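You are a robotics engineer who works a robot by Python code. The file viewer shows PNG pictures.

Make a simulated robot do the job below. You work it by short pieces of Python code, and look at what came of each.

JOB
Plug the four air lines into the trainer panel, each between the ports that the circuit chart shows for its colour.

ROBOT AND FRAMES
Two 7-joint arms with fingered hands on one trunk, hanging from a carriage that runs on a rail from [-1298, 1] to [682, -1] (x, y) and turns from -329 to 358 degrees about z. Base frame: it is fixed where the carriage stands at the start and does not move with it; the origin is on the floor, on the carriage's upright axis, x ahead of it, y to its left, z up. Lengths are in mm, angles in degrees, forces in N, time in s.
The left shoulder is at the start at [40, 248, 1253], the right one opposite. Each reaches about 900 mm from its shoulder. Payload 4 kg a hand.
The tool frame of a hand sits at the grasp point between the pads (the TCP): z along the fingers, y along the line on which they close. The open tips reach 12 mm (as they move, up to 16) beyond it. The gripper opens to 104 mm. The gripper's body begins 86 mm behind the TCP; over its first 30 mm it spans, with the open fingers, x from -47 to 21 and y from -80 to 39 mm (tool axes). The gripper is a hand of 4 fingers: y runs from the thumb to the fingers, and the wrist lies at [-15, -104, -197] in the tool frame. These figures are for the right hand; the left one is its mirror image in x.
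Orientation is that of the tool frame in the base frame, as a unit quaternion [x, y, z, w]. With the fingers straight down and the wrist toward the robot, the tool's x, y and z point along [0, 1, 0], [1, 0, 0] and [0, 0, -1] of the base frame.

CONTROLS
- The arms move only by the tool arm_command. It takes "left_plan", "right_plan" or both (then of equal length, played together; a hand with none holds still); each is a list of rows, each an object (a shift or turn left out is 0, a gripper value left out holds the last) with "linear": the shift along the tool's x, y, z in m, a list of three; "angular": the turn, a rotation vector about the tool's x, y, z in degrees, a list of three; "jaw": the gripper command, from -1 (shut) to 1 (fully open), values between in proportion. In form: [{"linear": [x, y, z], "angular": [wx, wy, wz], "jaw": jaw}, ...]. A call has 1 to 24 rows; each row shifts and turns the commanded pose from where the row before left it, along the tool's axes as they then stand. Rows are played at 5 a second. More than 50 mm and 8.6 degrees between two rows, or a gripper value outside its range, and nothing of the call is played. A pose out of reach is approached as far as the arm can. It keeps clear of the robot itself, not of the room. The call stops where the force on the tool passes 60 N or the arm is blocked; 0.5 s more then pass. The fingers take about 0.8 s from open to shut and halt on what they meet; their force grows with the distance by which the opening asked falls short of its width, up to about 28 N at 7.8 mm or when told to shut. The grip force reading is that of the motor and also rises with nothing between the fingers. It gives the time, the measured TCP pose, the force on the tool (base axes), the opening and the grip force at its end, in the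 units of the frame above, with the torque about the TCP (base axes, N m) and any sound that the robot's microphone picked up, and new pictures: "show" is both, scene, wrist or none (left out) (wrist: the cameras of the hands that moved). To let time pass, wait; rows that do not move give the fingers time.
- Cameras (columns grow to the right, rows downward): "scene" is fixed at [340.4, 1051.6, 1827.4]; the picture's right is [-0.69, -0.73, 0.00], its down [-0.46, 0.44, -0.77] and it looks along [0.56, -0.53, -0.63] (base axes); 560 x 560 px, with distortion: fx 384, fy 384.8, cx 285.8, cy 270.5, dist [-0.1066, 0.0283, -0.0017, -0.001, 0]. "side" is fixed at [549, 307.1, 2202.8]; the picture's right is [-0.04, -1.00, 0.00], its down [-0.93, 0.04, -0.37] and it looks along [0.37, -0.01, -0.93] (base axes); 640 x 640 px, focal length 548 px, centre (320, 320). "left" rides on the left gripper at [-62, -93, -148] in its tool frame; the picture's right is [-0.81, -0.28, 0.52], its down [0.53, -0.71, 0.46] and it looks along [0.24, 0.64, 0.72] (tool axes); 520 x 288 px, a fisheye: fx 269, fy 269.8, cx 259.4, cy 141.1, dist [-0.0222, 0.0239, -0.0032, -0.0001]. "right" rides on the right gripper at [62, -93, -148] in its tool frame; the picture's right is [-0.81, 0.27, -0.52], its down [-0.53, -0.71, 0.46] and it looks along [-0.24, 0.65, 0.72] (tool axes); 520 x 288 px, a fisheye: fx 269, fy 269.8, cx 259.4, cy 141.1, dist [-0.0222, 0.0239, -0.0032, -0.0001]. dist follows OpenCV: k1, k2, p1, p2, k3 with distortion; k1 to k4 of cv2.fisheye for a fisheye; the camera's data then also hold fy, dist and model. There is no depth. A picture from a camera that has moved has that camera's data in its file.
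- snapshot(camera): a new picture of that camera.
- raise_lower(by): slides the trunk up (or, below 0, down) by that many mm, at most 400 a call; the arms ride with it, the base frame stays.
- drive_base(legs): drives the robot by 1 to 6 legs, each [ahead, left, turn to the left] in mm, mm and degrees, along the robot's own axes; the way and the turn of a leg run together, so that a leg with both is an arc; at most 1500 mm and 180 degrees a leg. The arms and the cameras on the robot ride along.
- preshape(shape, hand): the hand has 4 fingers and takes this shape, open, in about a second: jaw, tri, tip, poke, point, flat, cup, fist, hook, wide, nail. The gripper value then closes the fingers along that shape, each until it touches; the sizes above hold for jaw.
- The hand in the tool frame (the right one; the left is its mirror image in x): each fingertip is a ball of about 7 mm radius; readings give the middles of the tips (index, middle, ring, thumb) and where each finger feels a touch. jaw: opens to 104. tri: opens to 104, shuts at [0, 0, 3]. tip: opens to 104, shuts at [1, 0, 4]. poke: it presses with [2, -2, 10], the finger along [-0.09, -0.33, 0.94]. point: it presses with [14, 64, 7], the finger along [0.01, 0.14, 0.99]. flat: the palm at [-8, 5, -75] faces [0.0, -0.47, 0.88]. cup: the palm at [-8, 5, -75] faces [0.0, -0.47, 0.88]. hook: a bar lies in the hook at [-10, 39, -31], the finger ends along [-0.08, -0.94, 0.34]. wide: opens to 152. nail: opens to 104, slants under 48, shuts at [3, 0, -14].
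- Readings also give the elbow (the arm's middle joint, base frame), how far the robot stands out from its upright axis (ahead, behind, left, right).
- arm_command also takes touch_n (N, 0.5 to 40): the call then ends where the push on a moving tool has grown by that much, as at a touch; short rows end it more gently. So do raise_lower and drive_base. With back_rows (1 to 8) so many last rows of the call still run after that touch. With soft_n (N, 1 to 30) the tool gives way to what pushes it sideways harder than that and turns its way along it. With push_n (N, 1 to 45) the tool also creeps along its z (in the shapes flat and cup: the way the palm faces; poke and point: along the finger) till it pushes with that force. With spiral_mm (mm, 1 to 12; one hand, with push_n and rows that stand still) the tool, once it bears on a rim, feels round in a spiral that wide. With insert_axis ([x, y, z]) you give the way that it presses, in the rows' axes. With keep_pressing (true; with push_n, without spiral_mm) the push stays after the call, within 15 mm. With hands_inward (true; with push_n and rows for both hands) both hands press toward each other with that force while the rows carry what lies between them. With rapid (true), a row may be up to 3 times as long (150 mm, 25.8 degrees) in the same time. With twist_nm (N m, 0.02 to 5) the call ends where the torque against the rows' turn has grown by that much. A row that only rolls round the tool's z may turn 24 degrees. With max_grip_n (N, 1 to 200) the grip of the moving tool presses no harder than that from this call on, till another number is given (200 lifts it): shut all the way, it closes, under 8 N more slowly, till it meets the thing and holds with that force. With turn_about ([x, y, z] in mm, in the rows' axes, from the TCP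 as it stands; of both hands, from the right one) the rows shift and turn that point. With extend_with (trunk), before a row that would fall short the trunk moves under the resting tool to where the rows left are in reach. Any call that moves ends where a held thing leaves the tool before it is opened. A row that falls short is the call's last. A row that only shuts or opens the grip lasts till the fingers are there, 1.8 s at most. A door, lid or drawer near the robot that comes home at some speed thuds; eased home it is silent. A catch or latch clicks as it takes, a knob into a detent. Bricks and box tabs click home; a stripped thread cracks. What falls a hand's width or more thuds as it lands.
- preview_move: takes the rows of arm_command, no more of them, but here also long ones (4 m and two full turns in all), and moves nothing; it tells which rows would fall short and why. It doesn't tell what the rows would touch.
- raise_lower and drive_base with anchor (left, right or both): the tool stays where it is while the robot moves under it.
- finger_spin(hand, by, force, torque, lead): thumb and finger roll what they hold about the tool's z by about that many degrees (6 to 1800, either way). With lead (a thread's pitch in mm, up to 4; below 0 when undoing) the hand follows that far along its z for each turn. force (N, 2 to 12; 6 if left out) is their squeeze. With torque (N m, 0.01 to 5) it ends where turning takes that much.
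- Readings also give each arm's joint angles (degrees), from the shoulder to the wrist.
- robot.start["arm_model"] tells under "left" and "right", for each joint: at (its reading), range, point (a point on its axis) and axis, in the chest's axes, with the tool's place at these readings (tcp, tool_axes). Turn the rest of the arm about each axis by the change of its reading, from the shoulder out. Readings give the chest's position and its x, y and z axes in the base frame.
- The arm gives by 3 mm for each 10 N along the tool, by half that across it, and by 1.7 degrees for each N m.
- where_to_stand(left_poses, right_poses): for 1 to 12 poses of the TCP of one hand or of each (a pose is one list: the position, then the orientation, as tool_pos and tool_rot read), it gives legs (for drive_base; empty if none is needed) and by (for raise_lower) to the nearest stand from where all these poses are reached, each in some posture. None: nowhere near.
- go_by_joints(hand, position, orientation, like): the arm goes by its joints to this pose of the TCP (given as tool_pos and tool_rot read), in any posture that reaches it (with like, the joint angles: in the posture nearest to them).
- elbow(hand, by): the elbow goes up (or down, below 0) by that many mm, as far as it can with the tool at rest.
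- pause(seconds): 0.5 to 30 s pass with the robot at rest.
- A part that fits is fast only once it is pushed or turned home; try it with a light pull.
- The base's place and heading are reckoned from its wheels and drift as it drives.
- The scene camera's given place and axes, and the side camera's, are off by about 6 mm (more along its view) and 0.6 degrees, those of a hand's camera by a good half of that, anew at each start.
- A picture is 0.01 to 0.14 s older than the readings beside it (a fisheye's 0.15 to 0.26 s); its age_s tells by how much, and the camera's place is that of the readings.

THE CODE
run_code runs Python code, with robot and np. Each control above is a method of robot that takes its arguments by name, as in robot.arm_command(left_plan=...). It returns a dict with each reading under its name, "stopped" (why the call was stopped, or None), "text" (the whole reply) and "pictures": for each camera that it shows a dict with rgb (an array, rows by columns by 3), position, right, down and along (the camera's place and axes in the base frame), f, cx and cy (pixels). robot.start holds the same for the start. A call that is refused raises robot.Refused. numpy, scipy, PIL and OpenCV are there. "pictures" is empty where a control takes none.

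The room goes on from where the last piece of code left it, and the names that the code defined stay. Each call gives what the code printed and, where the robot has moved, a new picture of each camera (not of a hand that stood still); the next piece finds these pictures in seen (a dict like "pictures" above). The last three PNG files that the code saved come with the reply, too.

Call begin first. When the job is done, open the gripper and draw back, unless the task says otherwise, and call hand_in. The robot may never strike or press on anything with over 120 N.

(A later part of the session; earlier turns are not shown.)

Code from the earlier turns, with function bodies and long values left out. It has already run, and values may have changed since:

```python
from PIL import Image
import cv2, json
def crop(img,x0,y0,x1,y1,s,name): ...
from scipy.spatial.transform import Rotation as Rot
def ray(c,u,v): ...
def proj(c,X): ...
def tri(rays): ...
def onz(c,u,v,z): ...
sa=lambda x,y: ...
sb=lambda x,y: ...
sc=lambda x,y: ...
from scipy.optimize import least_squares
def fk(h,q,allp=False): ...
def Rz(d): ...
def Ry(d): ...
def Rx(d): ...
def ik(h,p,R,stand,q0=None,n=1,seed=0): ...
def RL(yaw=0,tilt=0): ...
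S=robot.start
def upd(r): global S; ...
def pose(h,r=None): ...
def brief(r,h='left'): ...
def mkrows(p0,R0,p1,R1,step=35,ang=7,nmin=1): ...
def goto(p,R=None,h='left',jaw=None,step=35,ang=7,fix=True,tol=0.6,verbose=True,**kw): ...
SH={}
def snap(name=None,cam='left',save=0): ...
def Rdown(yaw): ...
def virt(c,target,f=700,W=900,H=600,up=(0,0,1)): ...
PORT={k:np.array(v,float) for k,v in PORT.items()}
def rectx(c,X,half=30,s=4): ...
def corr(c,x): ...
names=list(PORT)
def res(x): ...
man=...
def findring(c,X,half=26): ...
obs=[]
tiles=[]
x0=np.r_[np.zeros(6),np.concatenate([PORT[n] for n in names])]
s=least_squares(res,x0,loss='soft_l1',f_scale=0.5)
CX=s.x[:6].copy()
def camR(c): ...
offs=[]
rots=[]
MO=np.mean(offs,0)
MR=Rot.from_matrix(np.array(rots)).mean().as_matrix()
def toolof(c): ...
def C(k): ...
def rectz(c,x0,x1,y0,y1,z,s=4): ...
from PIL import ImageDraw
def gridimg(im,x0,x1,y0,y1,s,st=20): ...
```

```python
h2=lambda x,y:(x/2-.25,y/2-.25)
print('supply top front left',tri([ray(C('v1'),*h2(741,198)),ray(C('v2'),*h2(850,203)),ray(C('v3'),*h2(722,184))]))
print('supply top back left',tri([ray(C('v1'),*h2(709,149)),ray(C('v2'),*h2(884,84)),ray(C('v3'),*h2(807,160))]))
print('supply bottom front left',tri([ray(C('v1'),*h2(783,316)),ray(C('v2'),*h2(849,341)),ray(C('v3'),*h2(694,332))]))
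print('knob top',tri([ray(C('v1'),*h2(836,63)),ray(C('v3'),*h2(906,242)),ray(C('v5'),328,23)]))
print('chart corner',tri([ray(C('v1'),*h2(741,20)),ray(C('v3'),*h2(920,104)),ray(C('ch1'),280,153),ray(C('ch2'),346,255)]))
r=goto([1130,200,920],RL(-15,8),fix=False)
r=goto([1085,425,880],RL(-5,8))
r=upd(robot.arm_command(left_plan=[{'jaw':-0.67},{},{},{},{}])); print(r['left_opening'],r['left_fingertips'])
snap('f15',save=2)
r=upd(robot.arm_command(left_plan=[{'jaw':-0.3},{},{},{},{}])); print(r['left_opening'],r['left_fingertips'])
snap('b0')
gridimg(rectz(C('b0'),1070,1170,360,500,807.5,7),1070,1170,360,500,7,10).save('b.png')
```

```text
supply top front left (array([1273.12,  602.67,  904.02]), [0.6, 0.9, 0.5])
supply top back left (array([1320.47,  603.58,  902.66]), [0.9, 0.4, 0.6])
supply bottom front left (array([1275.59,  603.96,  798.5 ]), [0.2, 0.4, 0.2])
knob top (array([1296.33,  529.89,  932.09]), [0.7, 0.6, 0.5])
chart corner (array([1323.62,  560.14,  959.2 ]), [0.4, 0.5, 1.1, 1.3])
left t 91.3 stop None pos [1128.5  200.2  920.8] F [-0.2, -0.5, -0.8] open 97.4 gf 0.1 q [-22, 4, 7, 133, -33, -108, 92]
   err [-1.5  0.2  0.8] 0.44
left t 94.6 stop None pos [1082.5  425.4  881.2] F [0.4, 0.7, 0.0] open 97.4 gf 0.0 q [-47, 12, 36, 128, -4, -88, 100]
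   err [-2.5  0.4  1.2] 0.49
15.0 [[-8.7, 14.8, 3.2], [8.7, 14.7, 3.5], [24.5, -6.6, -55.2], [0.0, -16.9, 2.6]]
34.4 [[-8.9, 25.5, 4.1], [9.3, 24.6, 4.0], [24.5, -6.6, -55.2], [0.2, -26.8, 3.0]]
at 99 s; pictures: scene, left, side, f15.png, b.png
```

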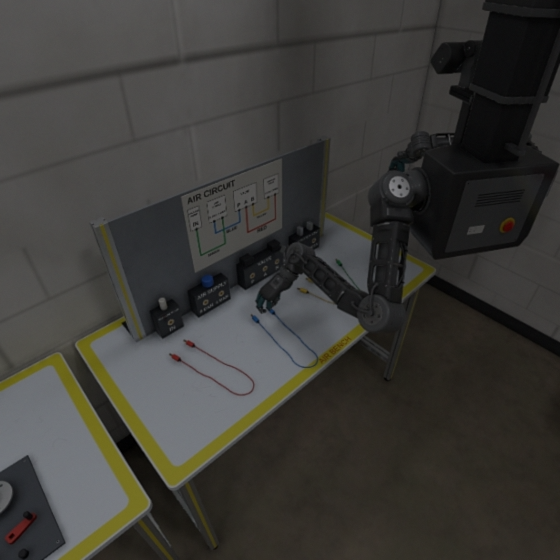

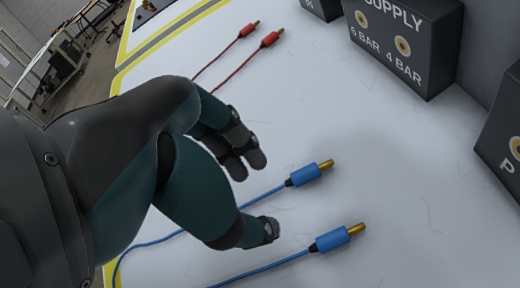

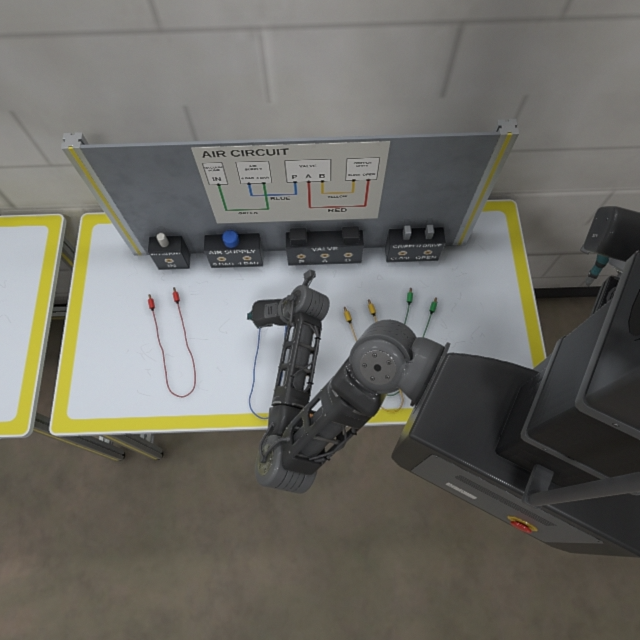

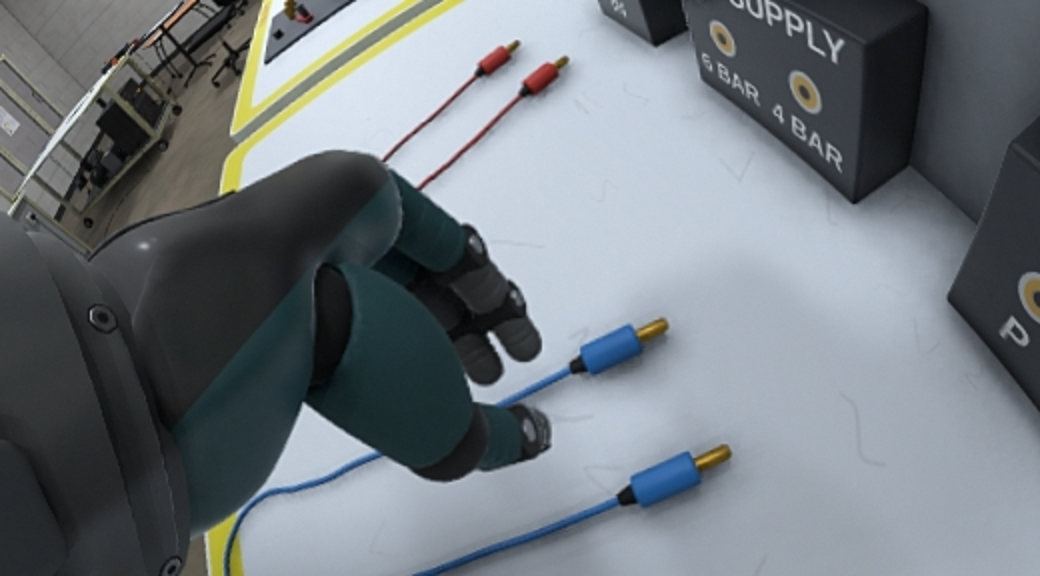

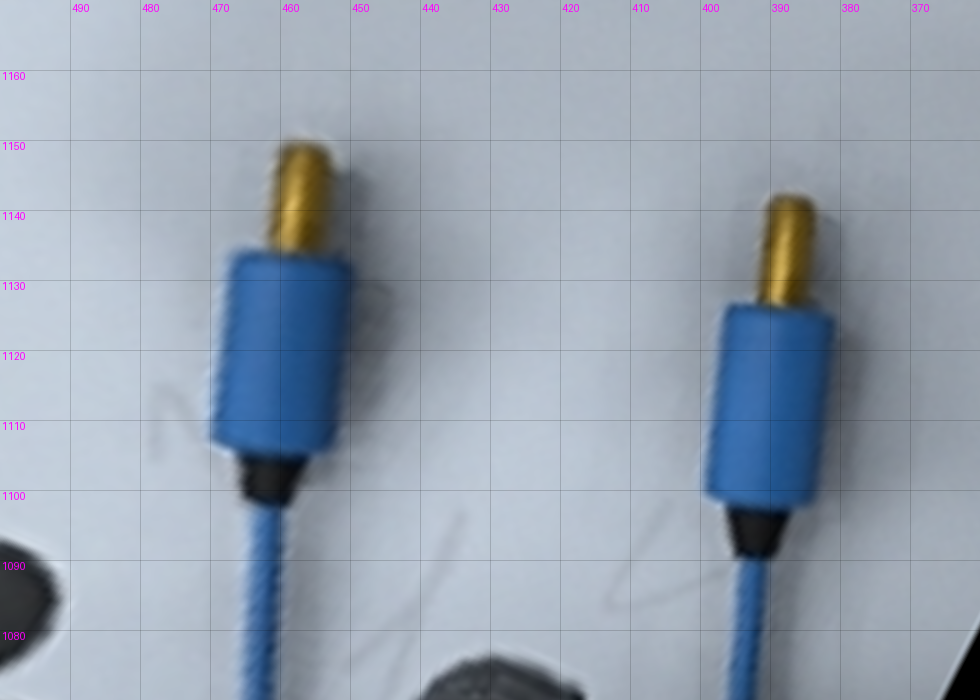

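```python
def tp():
    c=robot.snapshot(camera='left')['pictures']['left']; return toolof(c)
def precise(p,R,n=2,tol=0.35,**kw):
    p=np.array(p,float)
    for i in range(n+1):
        p0,R0=tp(); e=p-p0; ea=np.degrees(Rot.from_matrix(R0.T@R).magnitude())
        if (np.linalg.norm(e)<tol and ea<0.3) or i==n: break
        r=upd(robot.arm_command(left_plan=mkrows(p0,R0,p,R,20,5)+[{}],**kw))
        if r['stopped']: brief(r); break
    print('   precise: at',p0,'err',-e,round(ea,2))
    return p0,R0
for t in (8,14):
    r=goto([1085,425,880],RL(-30,t),fix=False,verbose=False); p0,R0=precise([1085,425,880],RL(-30,t))
    bx,by,hd=S['robot x, y, heading']; a=Rz(hd)[:,0]
    print(t,S['stands out'],'extent beyond TCP',S['stands out'][0]-(p0-np.array([bx,by,0]))@a,'cam centre',(R0@MO)@a)
def cmask(im,col):
    f=im.astype(np.float32)+1; R_,G_,B_=f[...,0],f[...,1],f[...,2]; s_=R_+G_+B_
    if col=='b': return (B_-R_)/s_>0.16
    if col=='r': return (R_-np.maximum(G_,B_))/s_>0.14
    if col=='g': return ((G_-R_)/s_>0.13)&((G_-B_)/s_>0.06)
    if col in('y','brass'): return (np.minimum(R_,G_*1.15)-B_)/s_>0.13
ZP=807.5
def findplug(c,col,guess,half=45,s=6,out=None):
    x0,x1,y0,y1=guess[0]-half,guess[0]+half,guess[1]-half,guess[1]+half
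    im=rectz(c,x0,x1,y0,y1,ZP,s)
    m=cmask(im,col).astype(np.uint8); m=cv2.morphologyEx(m,cv2.MORPH_CLOSE,np.ones((7,7),np.uint8))
    mo=cv2.morphologyEx(m,cv2.MORPH_OPEN,cv2.getStructuringElement(cv2.MORPH_ELLIPSE,(12*s+1,12*s+1)))
    n,lab,st,cen=cv2.connectedComponentsWithStats(mo)
    k=1+int(np.argmin(np.linalg.norm(cen[1:]-half*s,axis=1)))
    ii,jj=np.nonzero(lab==k); Pb=np.stack([x1-ii/s,y1-jj/s],1); cb=Pb.mean(0)
    w,v=np.linalg.eigh(np.cov((Pb-cb).T)); d=v[:,1]
    ii,jj=np.nonzero(cmask(im,'brass')); Q=np.stack([x1-ii/s,y1-jj/s],1)
    gi,gj=np.nonzero(im.max(2)<0.28*np.median(im.max(2))); K=np.stack([x1-gi/s,y1-gj/s],1)
    def sel(Q,d,a,b,wd):
        u=(Q-cb)@d; l=(Q-cb)@np.array([-d[1],d[0]]); return Q[(u>a)&(u<b)&(abs(l)<wd)]
    if len(sel(K,d,14,22,6))>len(sel(K,-d,14,22,6)): d=-d
    for it in range(2):
        pin=sel(Q,d,18,34,9); d=pin.mean(0)-cb; d/=np.linalg.norm(d)
    tipu=np.percentile((pin-cb)@d,99.5)
    yaw=np.degrees(np.arctan2(d[1],d[0]))
    I=gridimg(im,x0,x1,y0,y1,s,10); D=ImageDraw.Draw(I); nrm=np.array([-d[1],d[0]])
    px=lambda u,l:tuple(((np.array([y1,x1])-(cb+u*d+l*nrm)[::-1])*s).tolist())
    D.line([px(-14,-7.5),px(14,-7.5),px(14,7.5),px(-14,7.5),px(-14,-7.5)],fill=(255,255,255)); D.line([px(-30,0),px(30,0)],fill=(255,255,255))
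    if out: I.save(out)
    print('plug',col,cb,'yaw',round(yaw,1),'tip at',round(tipu,1),'area',round(len(Pb)/s/s))
    return np.r_[cb,ZP],yaw
b1=findplug(C('b0'),'b',(1120,460),out='a.png'); b2=findplug(C('b0'),'b',(1112,390))
findplug(C('v11'),'g',(1158,48)); findplug(C('w3'),'g',(1158,48)); findplug(C('w2'),'g',(1158,48)); findplug(C('w3'),'y',(1130,160)); findplug(C('w2'),'y',(1130,160),out='b.png');findplug(C('v2'),'r',(1185,697));findplug(C('v1'),'r',(1185,697))
```

```text
precise: at [1084.46  426.25  878.9 ] err [-0.54  1.25 -1.1 ] 0.18
8 [620.0, 285.0, 638.0, 476.0] extent beyond TCP 470.598387288171 cam centre 40.068837505841195
   precise: at [1086.23  421.72  880.04] err [ 1.23 -3.28  0.04] 0.57
14 [620.0, 293.0, 637.0, 476.0] extent beyond TCP 466.8028634023917 cam centre 23.7248726336398
plug b [1118.78  459.61] yaw -6.6 tip at 30.3 area 494
plug b [1111.22  390.11] yaw -6.4 tip at 30.4 area 447
plug g [1159.1    48.12] yaw -11.8 tip at 29.2 area 439
plug g [1159.14   49.08] yaw -12.1 tip at 29.2 area 502
plug g [1161.97   46.51] yaw -11.8 tip at 27.1 area 442
plug y [1129.33  156.53] yaw 14.5 tip at 28.2 area 598
plug y [1130.84  155.01] yaw 14.3 tip at 27.0 area 455
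plug r [1183.97  696.6 ] yaw 15.1 tip at 29.4 area 481
plug r [1185.43  697.2 ] yaw 15.5 tip at 28.3 area 436
at 103 s; pictures: scene, left, side, a.png, b.png
```

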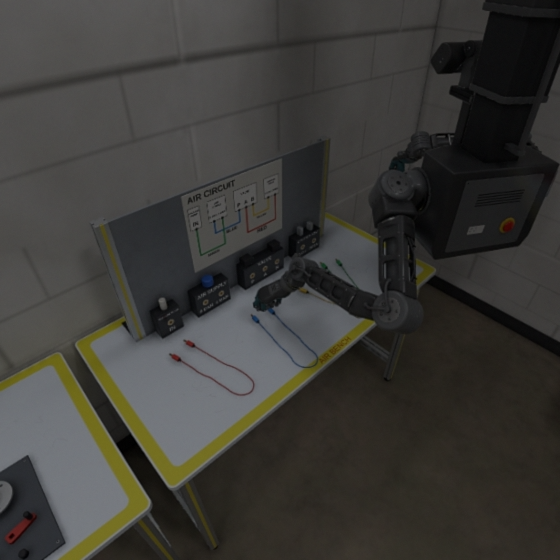

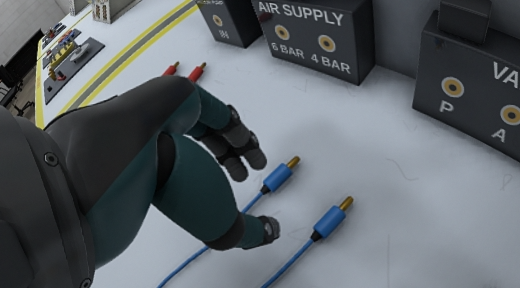

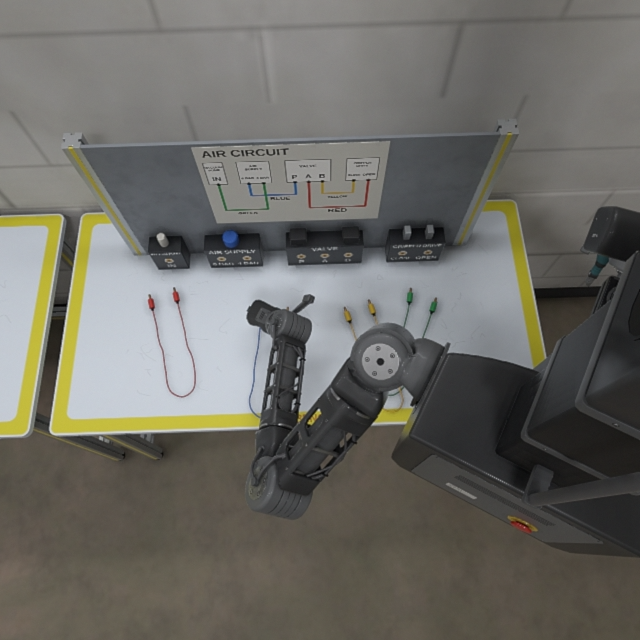

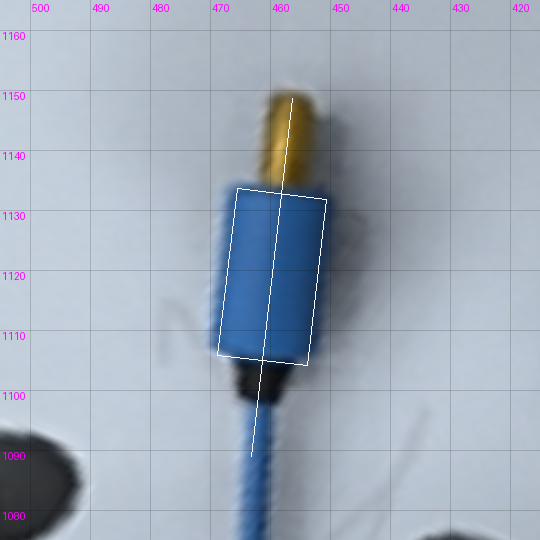

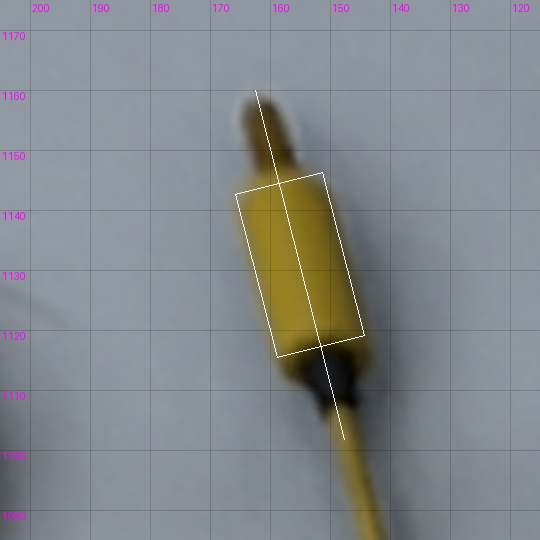

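```python
brief(S); print(S['left_elbow'],S['chest position'])
r=goto([1116,460,870],RL(-6.5,10),fix=False)
tgt=np.array([1116,460,870.]);Rt=RL(-6.5,10)
def rep(tag):
    p0,R0=tp(); print(tag,p0-tgt,np.degrees(Rot.from_matrix(R0@Rt.T).as_rotvec()),np.round(S['left_joint angles']),S['chest position'][2]); return p0,R0
rep('a'); upd(robot.pause(seconds=1)); rep('paused')
upd(robot.arm_command(left_plan=[{},{}])); p0,R0=rep('zero')
for d in ([1,0,0],[1,0,0],[-1,0,0],[-1,0,0],[0,1,0],[0,1,0],[0,-1,0],[0,-1,0],[0,0,1],[0,0,1],[0,0,-1],[0,0,-1]):
    upd(robot.arm_command(left_plan=[{'linear':(R0.T@np.array(d)/1000).tolist()},{}])); rep(d)
```

```text
left t 102.9 stop None pos [1084.6  422.9  878.4] F [-1.0, -0.1, 0.5] open 34.4 gf 0.1 q [-59, 9, 39, 129, 4, -58, 84]
[639.7, 387.6, 1148.2] [669.0, 0.3, 1329.0]
left t 104.1 stop None pos [1117.3  460.9  871.4] F [0.0, -0.2, -0.6] open 34.4 gf 0.0 q [-43, 13, 40, 121, -3, -81, 94]
   err [1.3 0.9 1.4] 0.23
a [0.45 0.54 0.59] [ 0.16 -0.11  0.13] [-43.  13.  40. 121.  -3. -81.  94.] 1328.2
paused [0.39 0.7  0.73] [ 0.24 -0.07 -0.01] [-43.  13.  40. 121.  -3. -81.  94.] 1328.2
zero [0.38 0.69 0.63] [ 0.23 -0.07 -0.  ] [-43.  13.  40. 121.  -3. -81.  94.] 1328.2
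[1, 0, 0] [0.39 0.68 0.62] [ 0.23 -0.08 -0.  ] [-43.  13.  40. 121.  -3. -81.  94.] 1328.2
[1, 0, 0] [4.15 1.38 0.45] [ 0.21 -0.17  0.11] [-43.  13.  40. 120.  -3. -81.  94.] 1328.2
[-1, 0, 0] [1.09 1.53 1.31] [ 0.18 -0.11  0.  ] [-43.  13.  40. 121.  -3. -81.  94.] 1328.2
[-1, 0, 0] [0.11 0.62 1.26] [ 0.25 -0.05  0.01] [-43.  13.  40. 121.  -3. -81.  94.] 1328.2
[0, 1, 0] [0.08 2.43 1.5 ] [ 0.26 -0.02  0.09] [-43.  13.  40. 121.  -3. -81.  94.] 1328.2
[0, 1, 0] [0.29 2.83 0.2 ] [ 0.16 -0.08 -0.12] [-43.  13.  40. 120.  -3. -81.  94.] 1328.2
[0, -1, 0] [-0.18  0.47  1.79] [ 0.27 -0.06  0.01] [-43.  13.  40. 121.  -3. -81.  94.] 1328.2
[0, -1, 0] [-0.3   0.43  1.67] [ 0.25 -0.05  0.02] [-43.  13.  40. 121.  -3. -81.  94.] 1328.2
[0, 0, 1] [1.17 1.34 3.72] [ 0.19 -0.13  0.04] [-43.  13.  40. 121.  -3. -81.  94.] 1328.2
[0, 0, 1] [1.66 1.47 3.49] [ 0.22 -0.12 -0.03] [-43.  13.  40. 121.  -3. -82.  94.] 1328.2
[0, 0, -1] [1.09 1.48 2.12] [ 0.28 -0.06  0.09] [-43.  13.  40. 121.  -3. -81.  94.] 1328.2
[0, 0, -1] [1.48 1.08 2.01] [ 0.28 -0.03  0.05] [-43.  13.  40. 121.  -3. -81.  94.] 1328.2
at 112 s; pictures: scene, left, side
```

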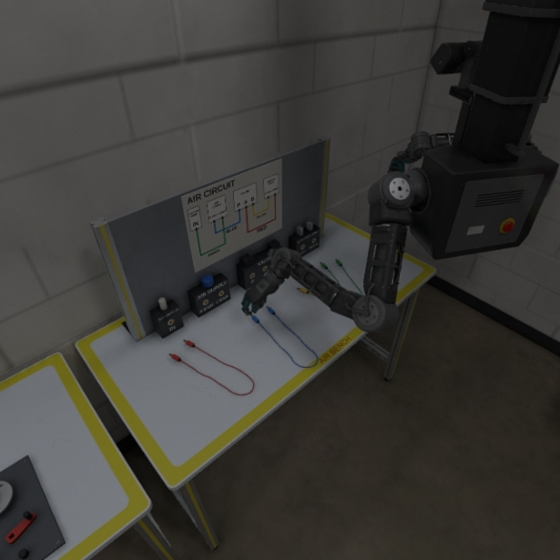

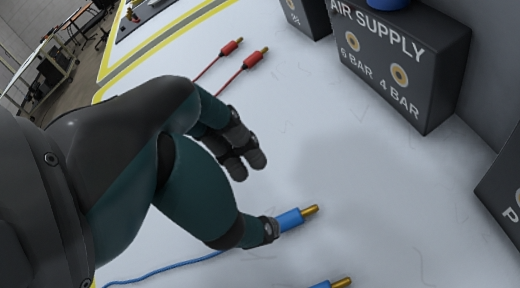

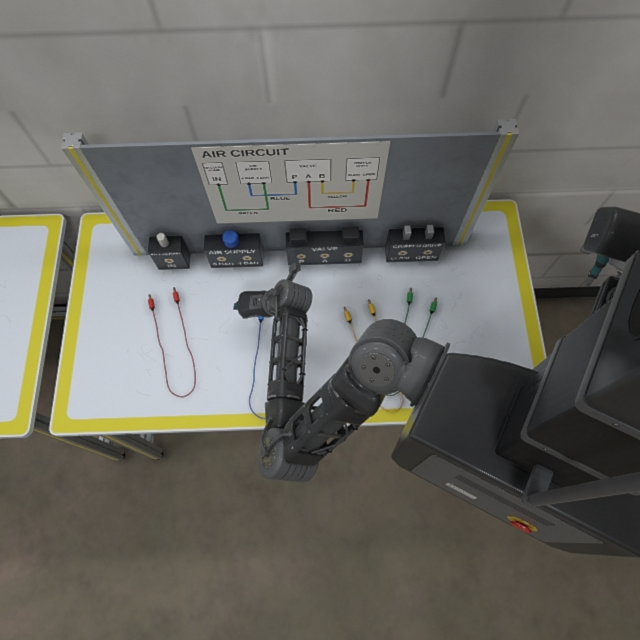

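```python
def precise(p,R,n=4,tol=0.8,g=0.6,w=(1,1,1),quiet=False,**kw):
    p=np.array(p,float)
    for i in range(n+1):
        p0,R0=tp(); e=p-p0; rv=Rot.from_matrix(R0.T@R).as_rotvec(); ea=np.degrees(np.linalg.norm(rv))
        if (np.linalg.norm(e*np.array(w))<tol and ea<0.6) or i==n: break
        gg=g if np.linalg.norm(e)<4 else 0.9
        r=upd(robot.arm_command(left_plan=mkrows(p0,R0,p0+gg*e,R0@Rot.from_rotvec(rv*(0.8 if ea>0.4 else 0)).as_matrix(),20,5)+[{}],**kw))
        if r['stopped']: brief(r); break
    if not quiet: print('   precise: at',p0,'err',-e,round(ea,2),'its',i)
    return p0,R0
def move(p,R=None,jaw=None,step=35,ang=7,tail=1,verbose=False,**kw):
    p0,R0=tp()
    if R is None: R=R0
    rows=mkrows(p0,R0,np.array(p,float),R,step,ang)+[{}]*tail
    if jaw is not None: rows[0]['jaw']=jaw
    for i in range(0,len(rows),24):
        r=upd(robot.arm_command(left_plan=rows[i:i+24],**kw))
        if r['stopped'] or 'out of reach' in r['text']: brief(r); return r
    if verbose: brief(r)
    return r
def rel(d,step=10,tail=0,**kw):
    p0,R0=tp(); r=upd(robot.arm_command(left_plan=mkrows(p0,R0,p0+np.array(d,float),R0,step)+[{}]*tail,**kw)); return r
def jaw(j,n=4,**kw):
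    r=upd(robot.arm_command(left_plan=[{'jaw':j}]+[{}]*n,**kw)); print('   jaw',r['stopped'],r['left_opening'],r['left_grasp_force'],r['left_fingertips'],'F',r.get('left_mean force')); return r
TILT=10
def grasp_pose(pl,back=3.0):
    c,yaw=pl; d=Rz(yaw)[:,0]; n=Rz(yaw)[:,1]
    return c-back*d+1.0*n, RL(yaw,TILT)
def zoom(c,X,name,w=60,hh=45,s=8):
    u,v=proj(c,X); u0=int(u-w);v0=int(v-hh)
    M=np.array([[s,0,-u0*s+(s-1)/2],[0,s,-v0*s+(s-1)/2]],np.float32)
    im=cv2.warpAffine(c['rgb'],M,(2*w*s,2*hh*s),flags=cv2.INTER_CUBIC)
    if name: Image.fromarray(im).save(name)
    return im,M
gp,gR=grasp_pose(b1)
move([gp[0],gp[1],835],gR); precise([gp[0],gp[1],835],gR)
snap('b1a'); findplug(C('b1a'),'b',b1[0],half=40,out='a.png')
r=rel([0,0,-26],step=3,touch_n=3); brief(r); print(tp()[0],gp)
print(r['text'])
snap('b1b'); zoom(C('b1b'),tp()[0],'b.png')
```

```text
precise: at [1116.16  460.66  834.79] err [ 0.24 -0.29 -0.21] 0.24 its 2
plug b [1120.37  459.8 ] yaw -7.8 tip at 30.1 area 462
left t 116.2 stop stopped in row 9 (left hand): the force on the tool changed by as much as was asked; the commanded pose now lies on the row's line, as far along as the tool got pos [1114.4  460.3  814.4] F [0.6, -0.1, 0.1] open 35.2 gf 0.1 q [-40, 12, 36, 112, -7, -74, 97]
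   | left_touch: [-, [11.9, 23.7, 11.8], -, -]
   | stopped in row 9 (left hand): the force on the tool changed by as much as was asked; the commanded pose now lies on the row's line, as far along as the tool got
[1115.17  461.62  813.96] [1115.92  460.95  807.5 ]
time_s: 116.2
left_tool_pos: [1114.4, 460.3, 814.4]
left_tool_rot: [0.056, 0.995, -0.004, 0.087]
left_force: [0.6, -0.1, 0.1]
left_wrist_torque: [-0.03, -0.02, -0.01]
left_opening: 35.2
left_grasp_force: 0.1
left_shape: tri
left_fingertips: [[-8.9, 25.5, 4.1], [8.3, 25.8, 3.9], [24.5, -6.6, -55.2], [0.1, -26.6, 2.5]]
left_touch: [-, [11.9, 23.7, 11.8], -, -]
left_joint angles: [-40.2, 11.7, 36.3, 112.0, -7.4, -74.0, 96.9]
left_elbow: [708.4, 358.1, 1073.0]
right_tool_pos: [1109.3, -327.8, 1099.8]
right_tool_rot: [0.866, 0.5, 0.0, 0.001]
right_force: [0.3, 0.5, -0.2]
right_wrist_torque: [0.02, 0.03, 0.02]
right_opening: 103.9
right_grasp_force: 0.0
right_shape: jaw
right_fingertips: [[6.7, 57.5, 3.5], [-11.3, 58.7, 4.3], [-27.7, 58.5, -0.2], [-0.4, -59.0, 2.4]]
right_joint angles: [88.2, 35.5, -93.1, 110.9, -129.3, 78.6, -99.6]
right_elbow: [744.8, -518.5, 1319.8]
left joints allow a turn about the tool's z of: [70.0, -200.0]
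trunk travel left (down, up): [-451.0, 312.0]
robot x, y, heading: [667.7, 1.2, -29.9]
stands out: [620.0, 220.0, 677.0, 476.0]
chest position: [668.4, -0.1, 1328.2]
chest axes: [[0.8674, -0.4976, 0.0], [0.4976, 0.8674, 0.0], [0.0, 0.0, 1.0]]
stopped in row 9 (left hand): the force on the tool changed by as much as was asked; the commanded pose now lies on the row's line, as far along as the tool got
at 116 s; pictures: scene, left, side, a.png, b.png
```

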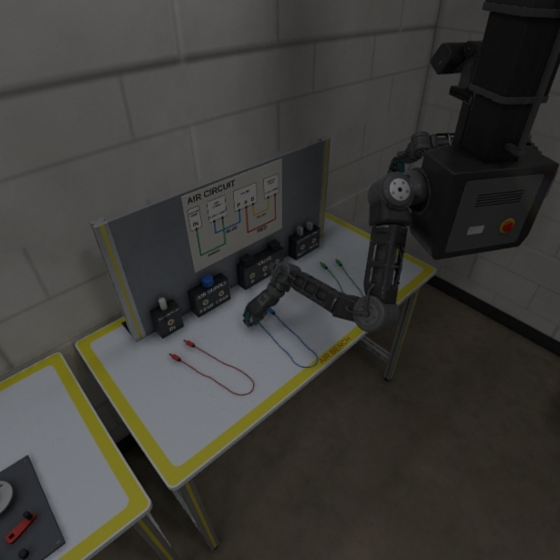

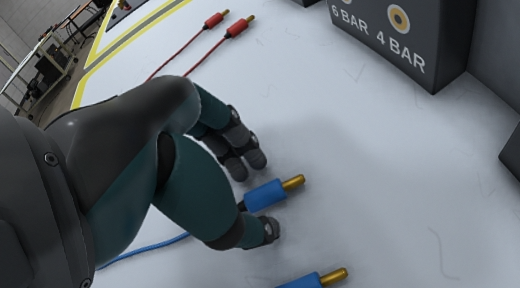

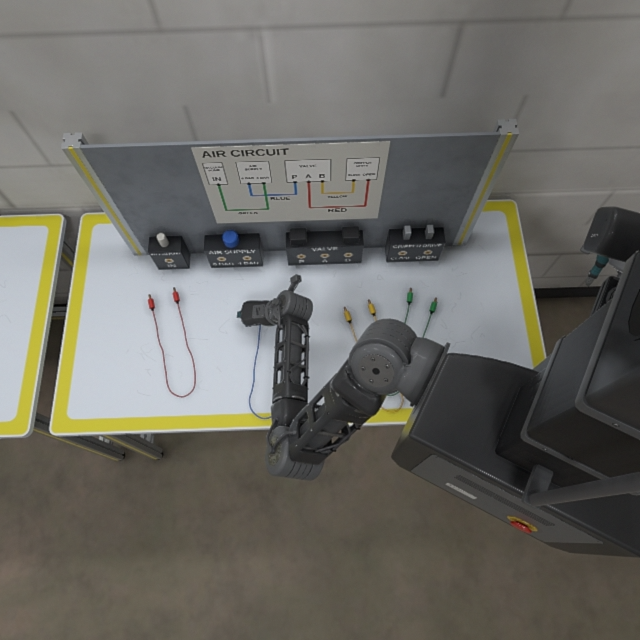

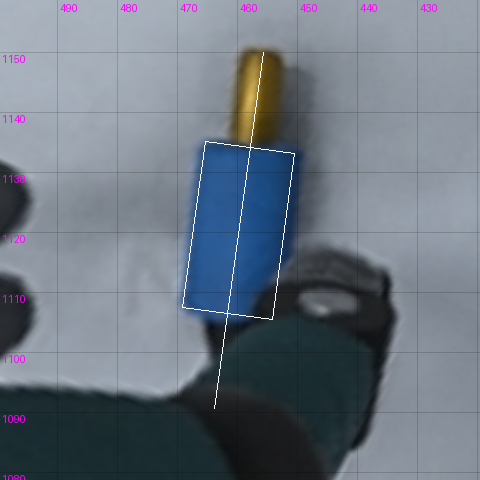

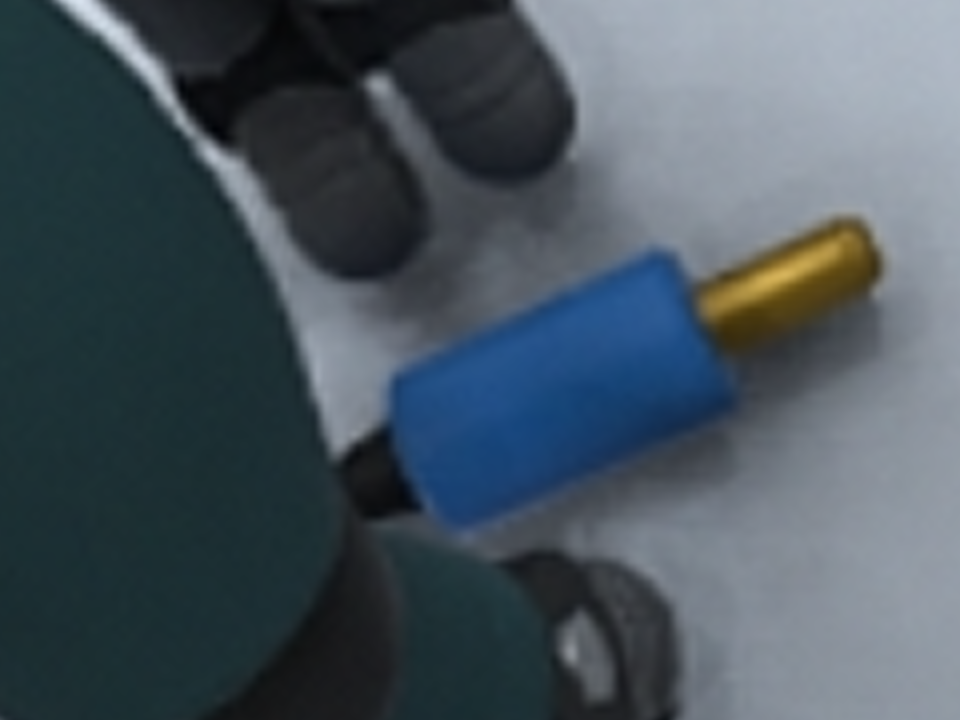

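```python
findplug(C('b1b'),'b',b1[0],half=40)
r=upd(robot.arm_command(left_plan=[{'jaw':-0.45},{'jaw':-0.55},{'jaw':-0.65},{'jaw':-0.75},{'jaw':-1},{},{},{}])); brief(r); print(r['left_fingertips'])
snap('b1c'); zoom(C('b1c'),tp()[0],'a.png')
r=rel([0,0,40],step=8,tail=2); brief(r); print(r['left_fingertips'])
snap('b1d'); zoom(C('b1d'),tp()[0],'b.png')
```

```text
plug b [1118.13  460.1 ] yaw -7.2 tip at 30.9 area 520
left t 117.7 stop stopped in row 3 (left hand): the held thing left the tool; the commanded pose is now the measured one pos [1114.5  460.2  814.4] F [0.7, -0.6, 1.2] open 18.5 gf 14.4 q [-40, 12, 36, 112, -7, -74, 97]
   | left_touch: [[-8.1, 10.5, 5.3], [7.4, 10.2, 2.3], -, [-0.4, -4.5, 2.3]]
   | stopped in row 3 (left hand): the held thing left the tool; the commanded pose is now the measured one
[[-8.1, 15.6, 2.7], [9.6, 14.9, 3.1], [24.7, -6.3, -58.7], [-1.4, -10.2, 1.4]]
left t 119.7 stop stopped in row 7 (left hand): the held thing left the tool; the commanded pose is now the measured one pos [1114.8  460.8  853.8] F [-0.2, 0.0, -1.0] open 17.1 gf 0.0 q [-42, 12, 39, 118, -5, -79, 94]
   | stopped in row 7 (left hand): the held thing left the tool; the commanded pose is now the measured one
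[[-8.4, 16.2, 3.8], [9.4, 15.5, 4.1], [25.6, -6.4, -55.0], [0.2, -17.1, 2.3]]
at 120 s; pictures: scene, left, side, a.png, b.png
```

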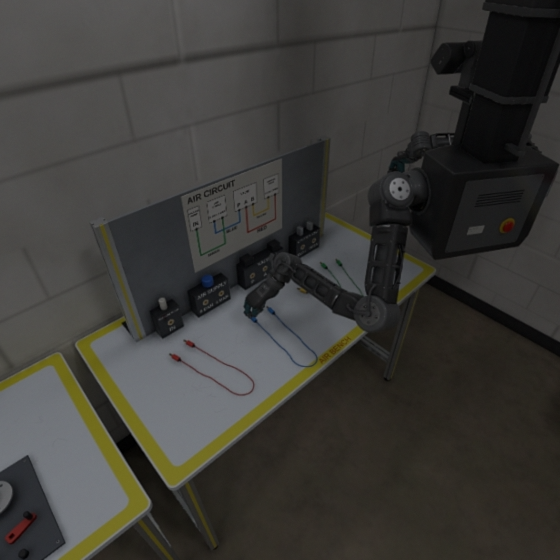

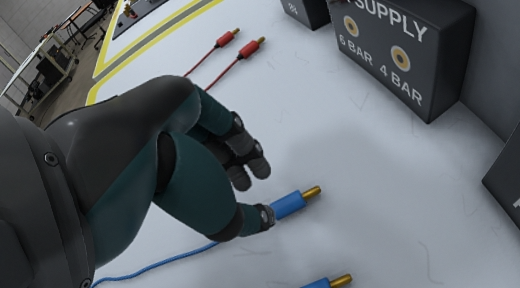

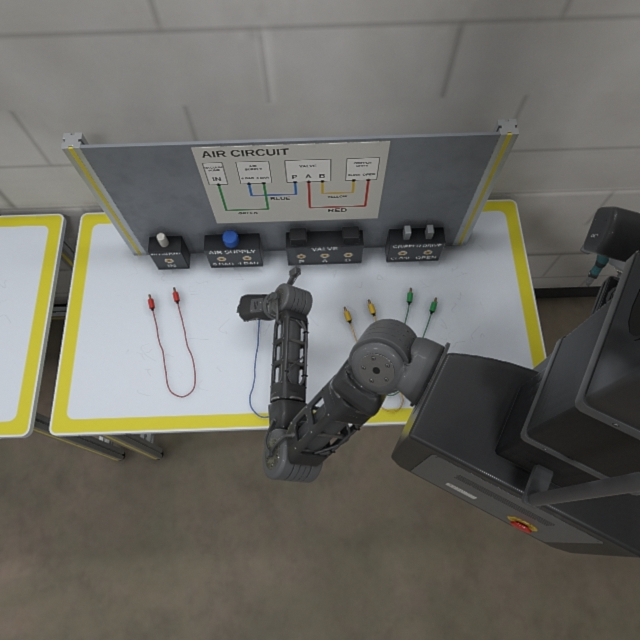

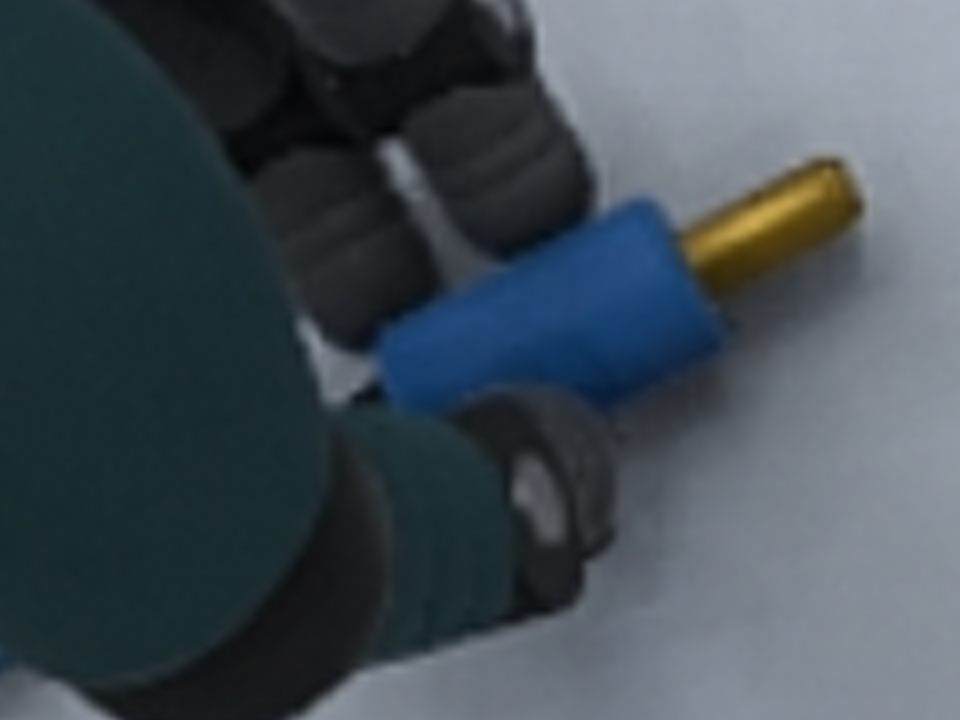

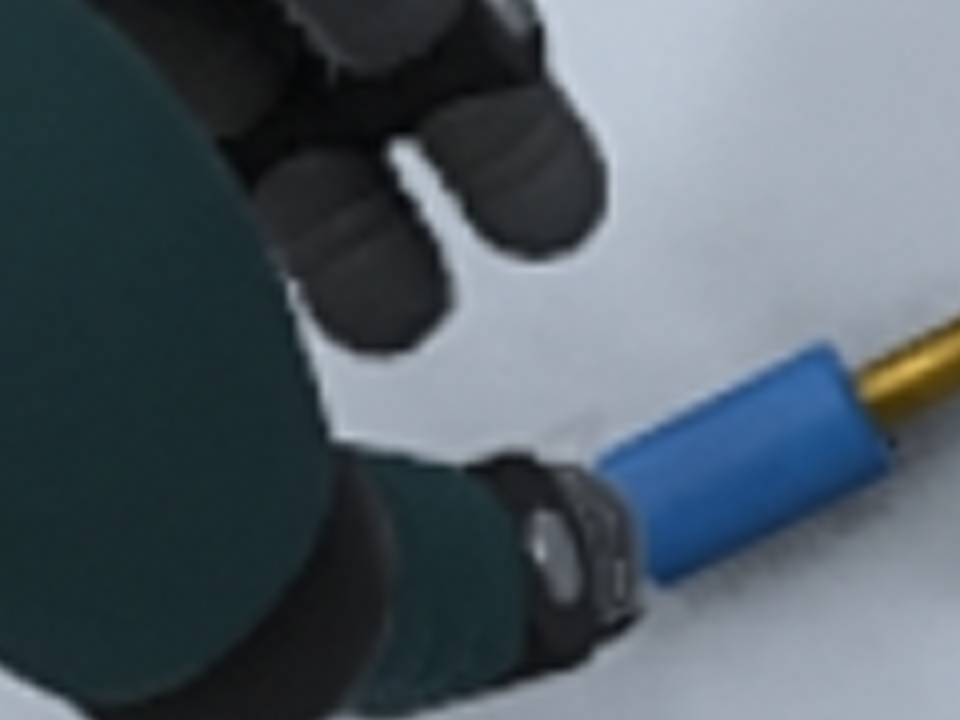

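```python
jaw(-0.3,n=2)
move([1100,455,850],gR); snap('t'); b1=findplug(C('t'),'b',b1[0],half=40,out='a.png')
gp,gR=grasp_pose(b1,3.0)
move([gp[0],gp[1],825],gR); precise([gp[0],gp[1],825],gR)
r=rel([0,0,-14],step=2,touch_n=3); brief(r); print(tp()[0],gp)
r=upd(robot.arm_command(left_plan=[{'jaw':-1}])); brief(r); print(r['left_fingertips'])
r=upd(robot.pause(seconds=0.6)); brief(r); print(r['left_fingertips'])
snap('b1c'); zoom(C('b1c'),tp()[0],'b.png')
```

```text
jaw None 34.0 0.0 [[-9.2, 25.3, 4.1], [8.9, 24.6, 4.1], [25.6, -6.4, -55.0], [0.5, -26.0, 3.2]] F [0.15, 0.01, 0.1]
plug b [1125.55  463.11] yaw -4.2 tip at 30.4 area 500
   precise: at [1122.96  464.79  824.58] err [ 0.33  0.46 -0.42] 0.34 its 1
left t 125.2 stop stopped in row 7 (left hand): the force on the tool changed by as much as was asked; the commanded pose now lies on the row's line, as far along as the tool got pos [1122.2  465.1  812.7] F [-0.8, -0.5, 2.5] open 34.9 gf 0.0 q [-40, 14, 35, 110, -6, -76, 100]
   | left_touch: [-, [13.2, 22.4, 10.8], -, -]
   | stopped in row 7 (left hand): the force on the tool changed by as much as was asked; the commanded pose now lies on the row's line, as far along as the tool got
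[1123.3   465.15  815.09] [1122.63  464.33  807.5 ]
left t 126.5 stop None pos [1122.2  464.6  812.6] F [-0.4, 0.9, 1.8] open 9.0 gf 27.9 q [-40, 14, 35, 110, -6, -76, 100]
   | left_touch: [[-7.5, 5.5, 5.5], [9.4, 6.5, 6.6], -, [-0.1, -8.0, 2.7]]
[[-9.3, 9.7, 5.1], [8.8, 11.5, 3.5], [24.7, -7.3, -56.3], [1.4, -13.8, 3.4]]
left t 127.2 stop None pos [1121.9  464.9  812.6] F [-0.5, 0.0, 0.2] open 5.4 gf 27.8 q [-40, 14, 35, 110, -6, -76, 100]
   | left_touch: [[-8.5, 5.0, 5.2], [6.9, 8.1, 2.7], -, [1.2, -7.9, 2.5]]
[[-10.1, 8.7, 4.3], [6.6, 12.0, 4.3], [25.6, -6.9, -61.8], [2.1, -13.1, 2.7]]
at 127 s; pictures: scene, left, side, a.png, b.png
```

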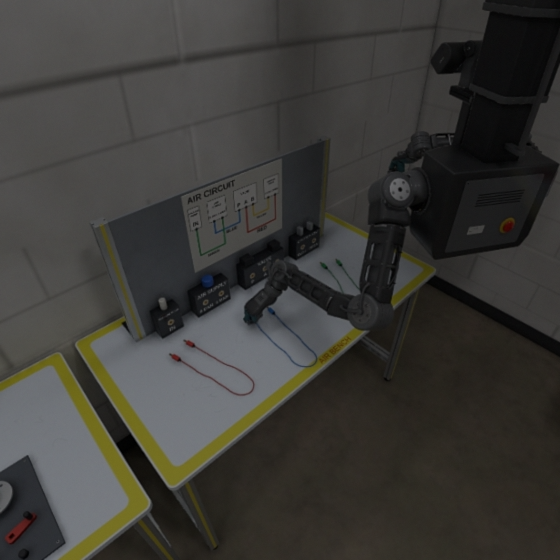

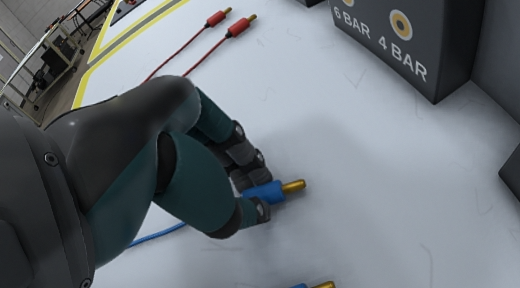

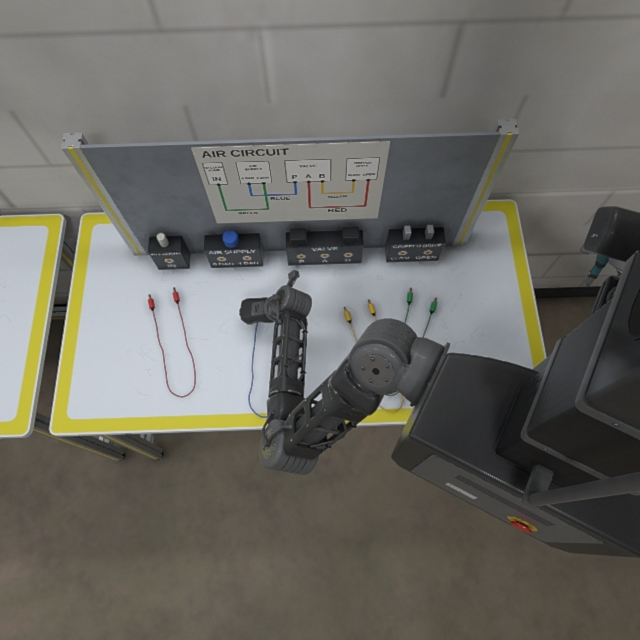

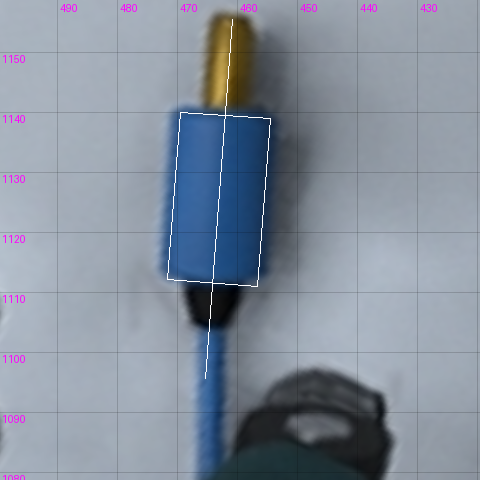

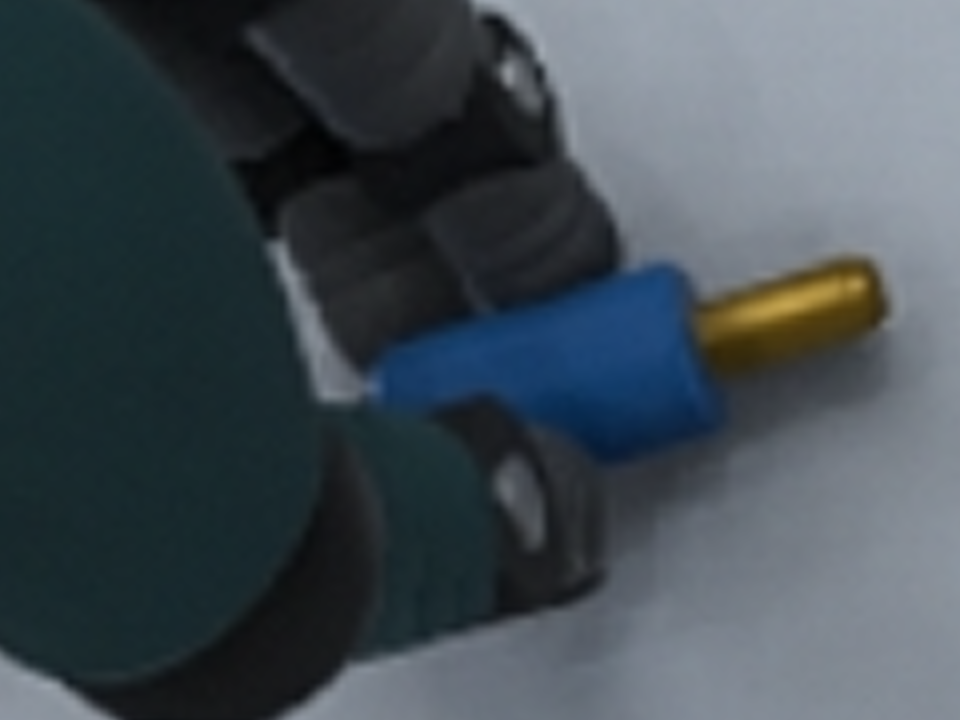

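```python
r=upd(robot.pause(seconds=2)); brief(r); print(r['left_fingertips'])
snap('b1e'); p0,R0=tp(); print(p0)
gridimg(rectz(C('b1e'),1100,1165,430,495,807.5,10),1100,1165,430,495,10,10).save('a.png')
r=rel([0,0,47],step=8,tail=2); brief(r); print(r['left_fingertips'])
snap('b1f')
ims=[zoom(C(k),toolof(SH[k])[0]+np.array([8,0,-5]),None,45,30,6)[0] for k in('b1c','b1e','b1f')]
Image.fromarray(np.vstack(ims)).save('b.png')
```

```text
left t 129.3 stop None pos [1121.8  464.9  812.8] F [-0.5, 0.2, 2.5] open 4.3 gf 20.7 q [-40, 14, 35, 110, -6, -76, 100]
   | left_touch: [[-9.1, 5.0, 4.8], [5.3, 8.2, 3.7], -, [-0.7, -8.4, 2.0]]
[[-11.0, 8.4, 4.6], [8.3, 11.3, 4.0], [24.5, -4.0, -66.0], [0.2, -13.1, 3.0]]
[1122.64  463.42  815.79]
left t 131.0 stop stopped in row 4 (left hand): the held thing left the tool; the commanded pose is now the measured one pos [1121.7  463.6  827.3] F [-1.0, -0.3, 0.1] open 0.0 gf 23.3 q [-40, 14, 37, 113, -5, -78, 99]
   | stopped in row 4 (left hand): the held thing left the tool; the commanded pose is now the measured one
[[-8.4, -4.0, 0.8], [9.3, 7.0, 2.9], [24.4, -4.9, -65.0], [-0.1, 4.3, -1.2]]
at 131 s; pictures: scene, left, side, a.png, b.png
```

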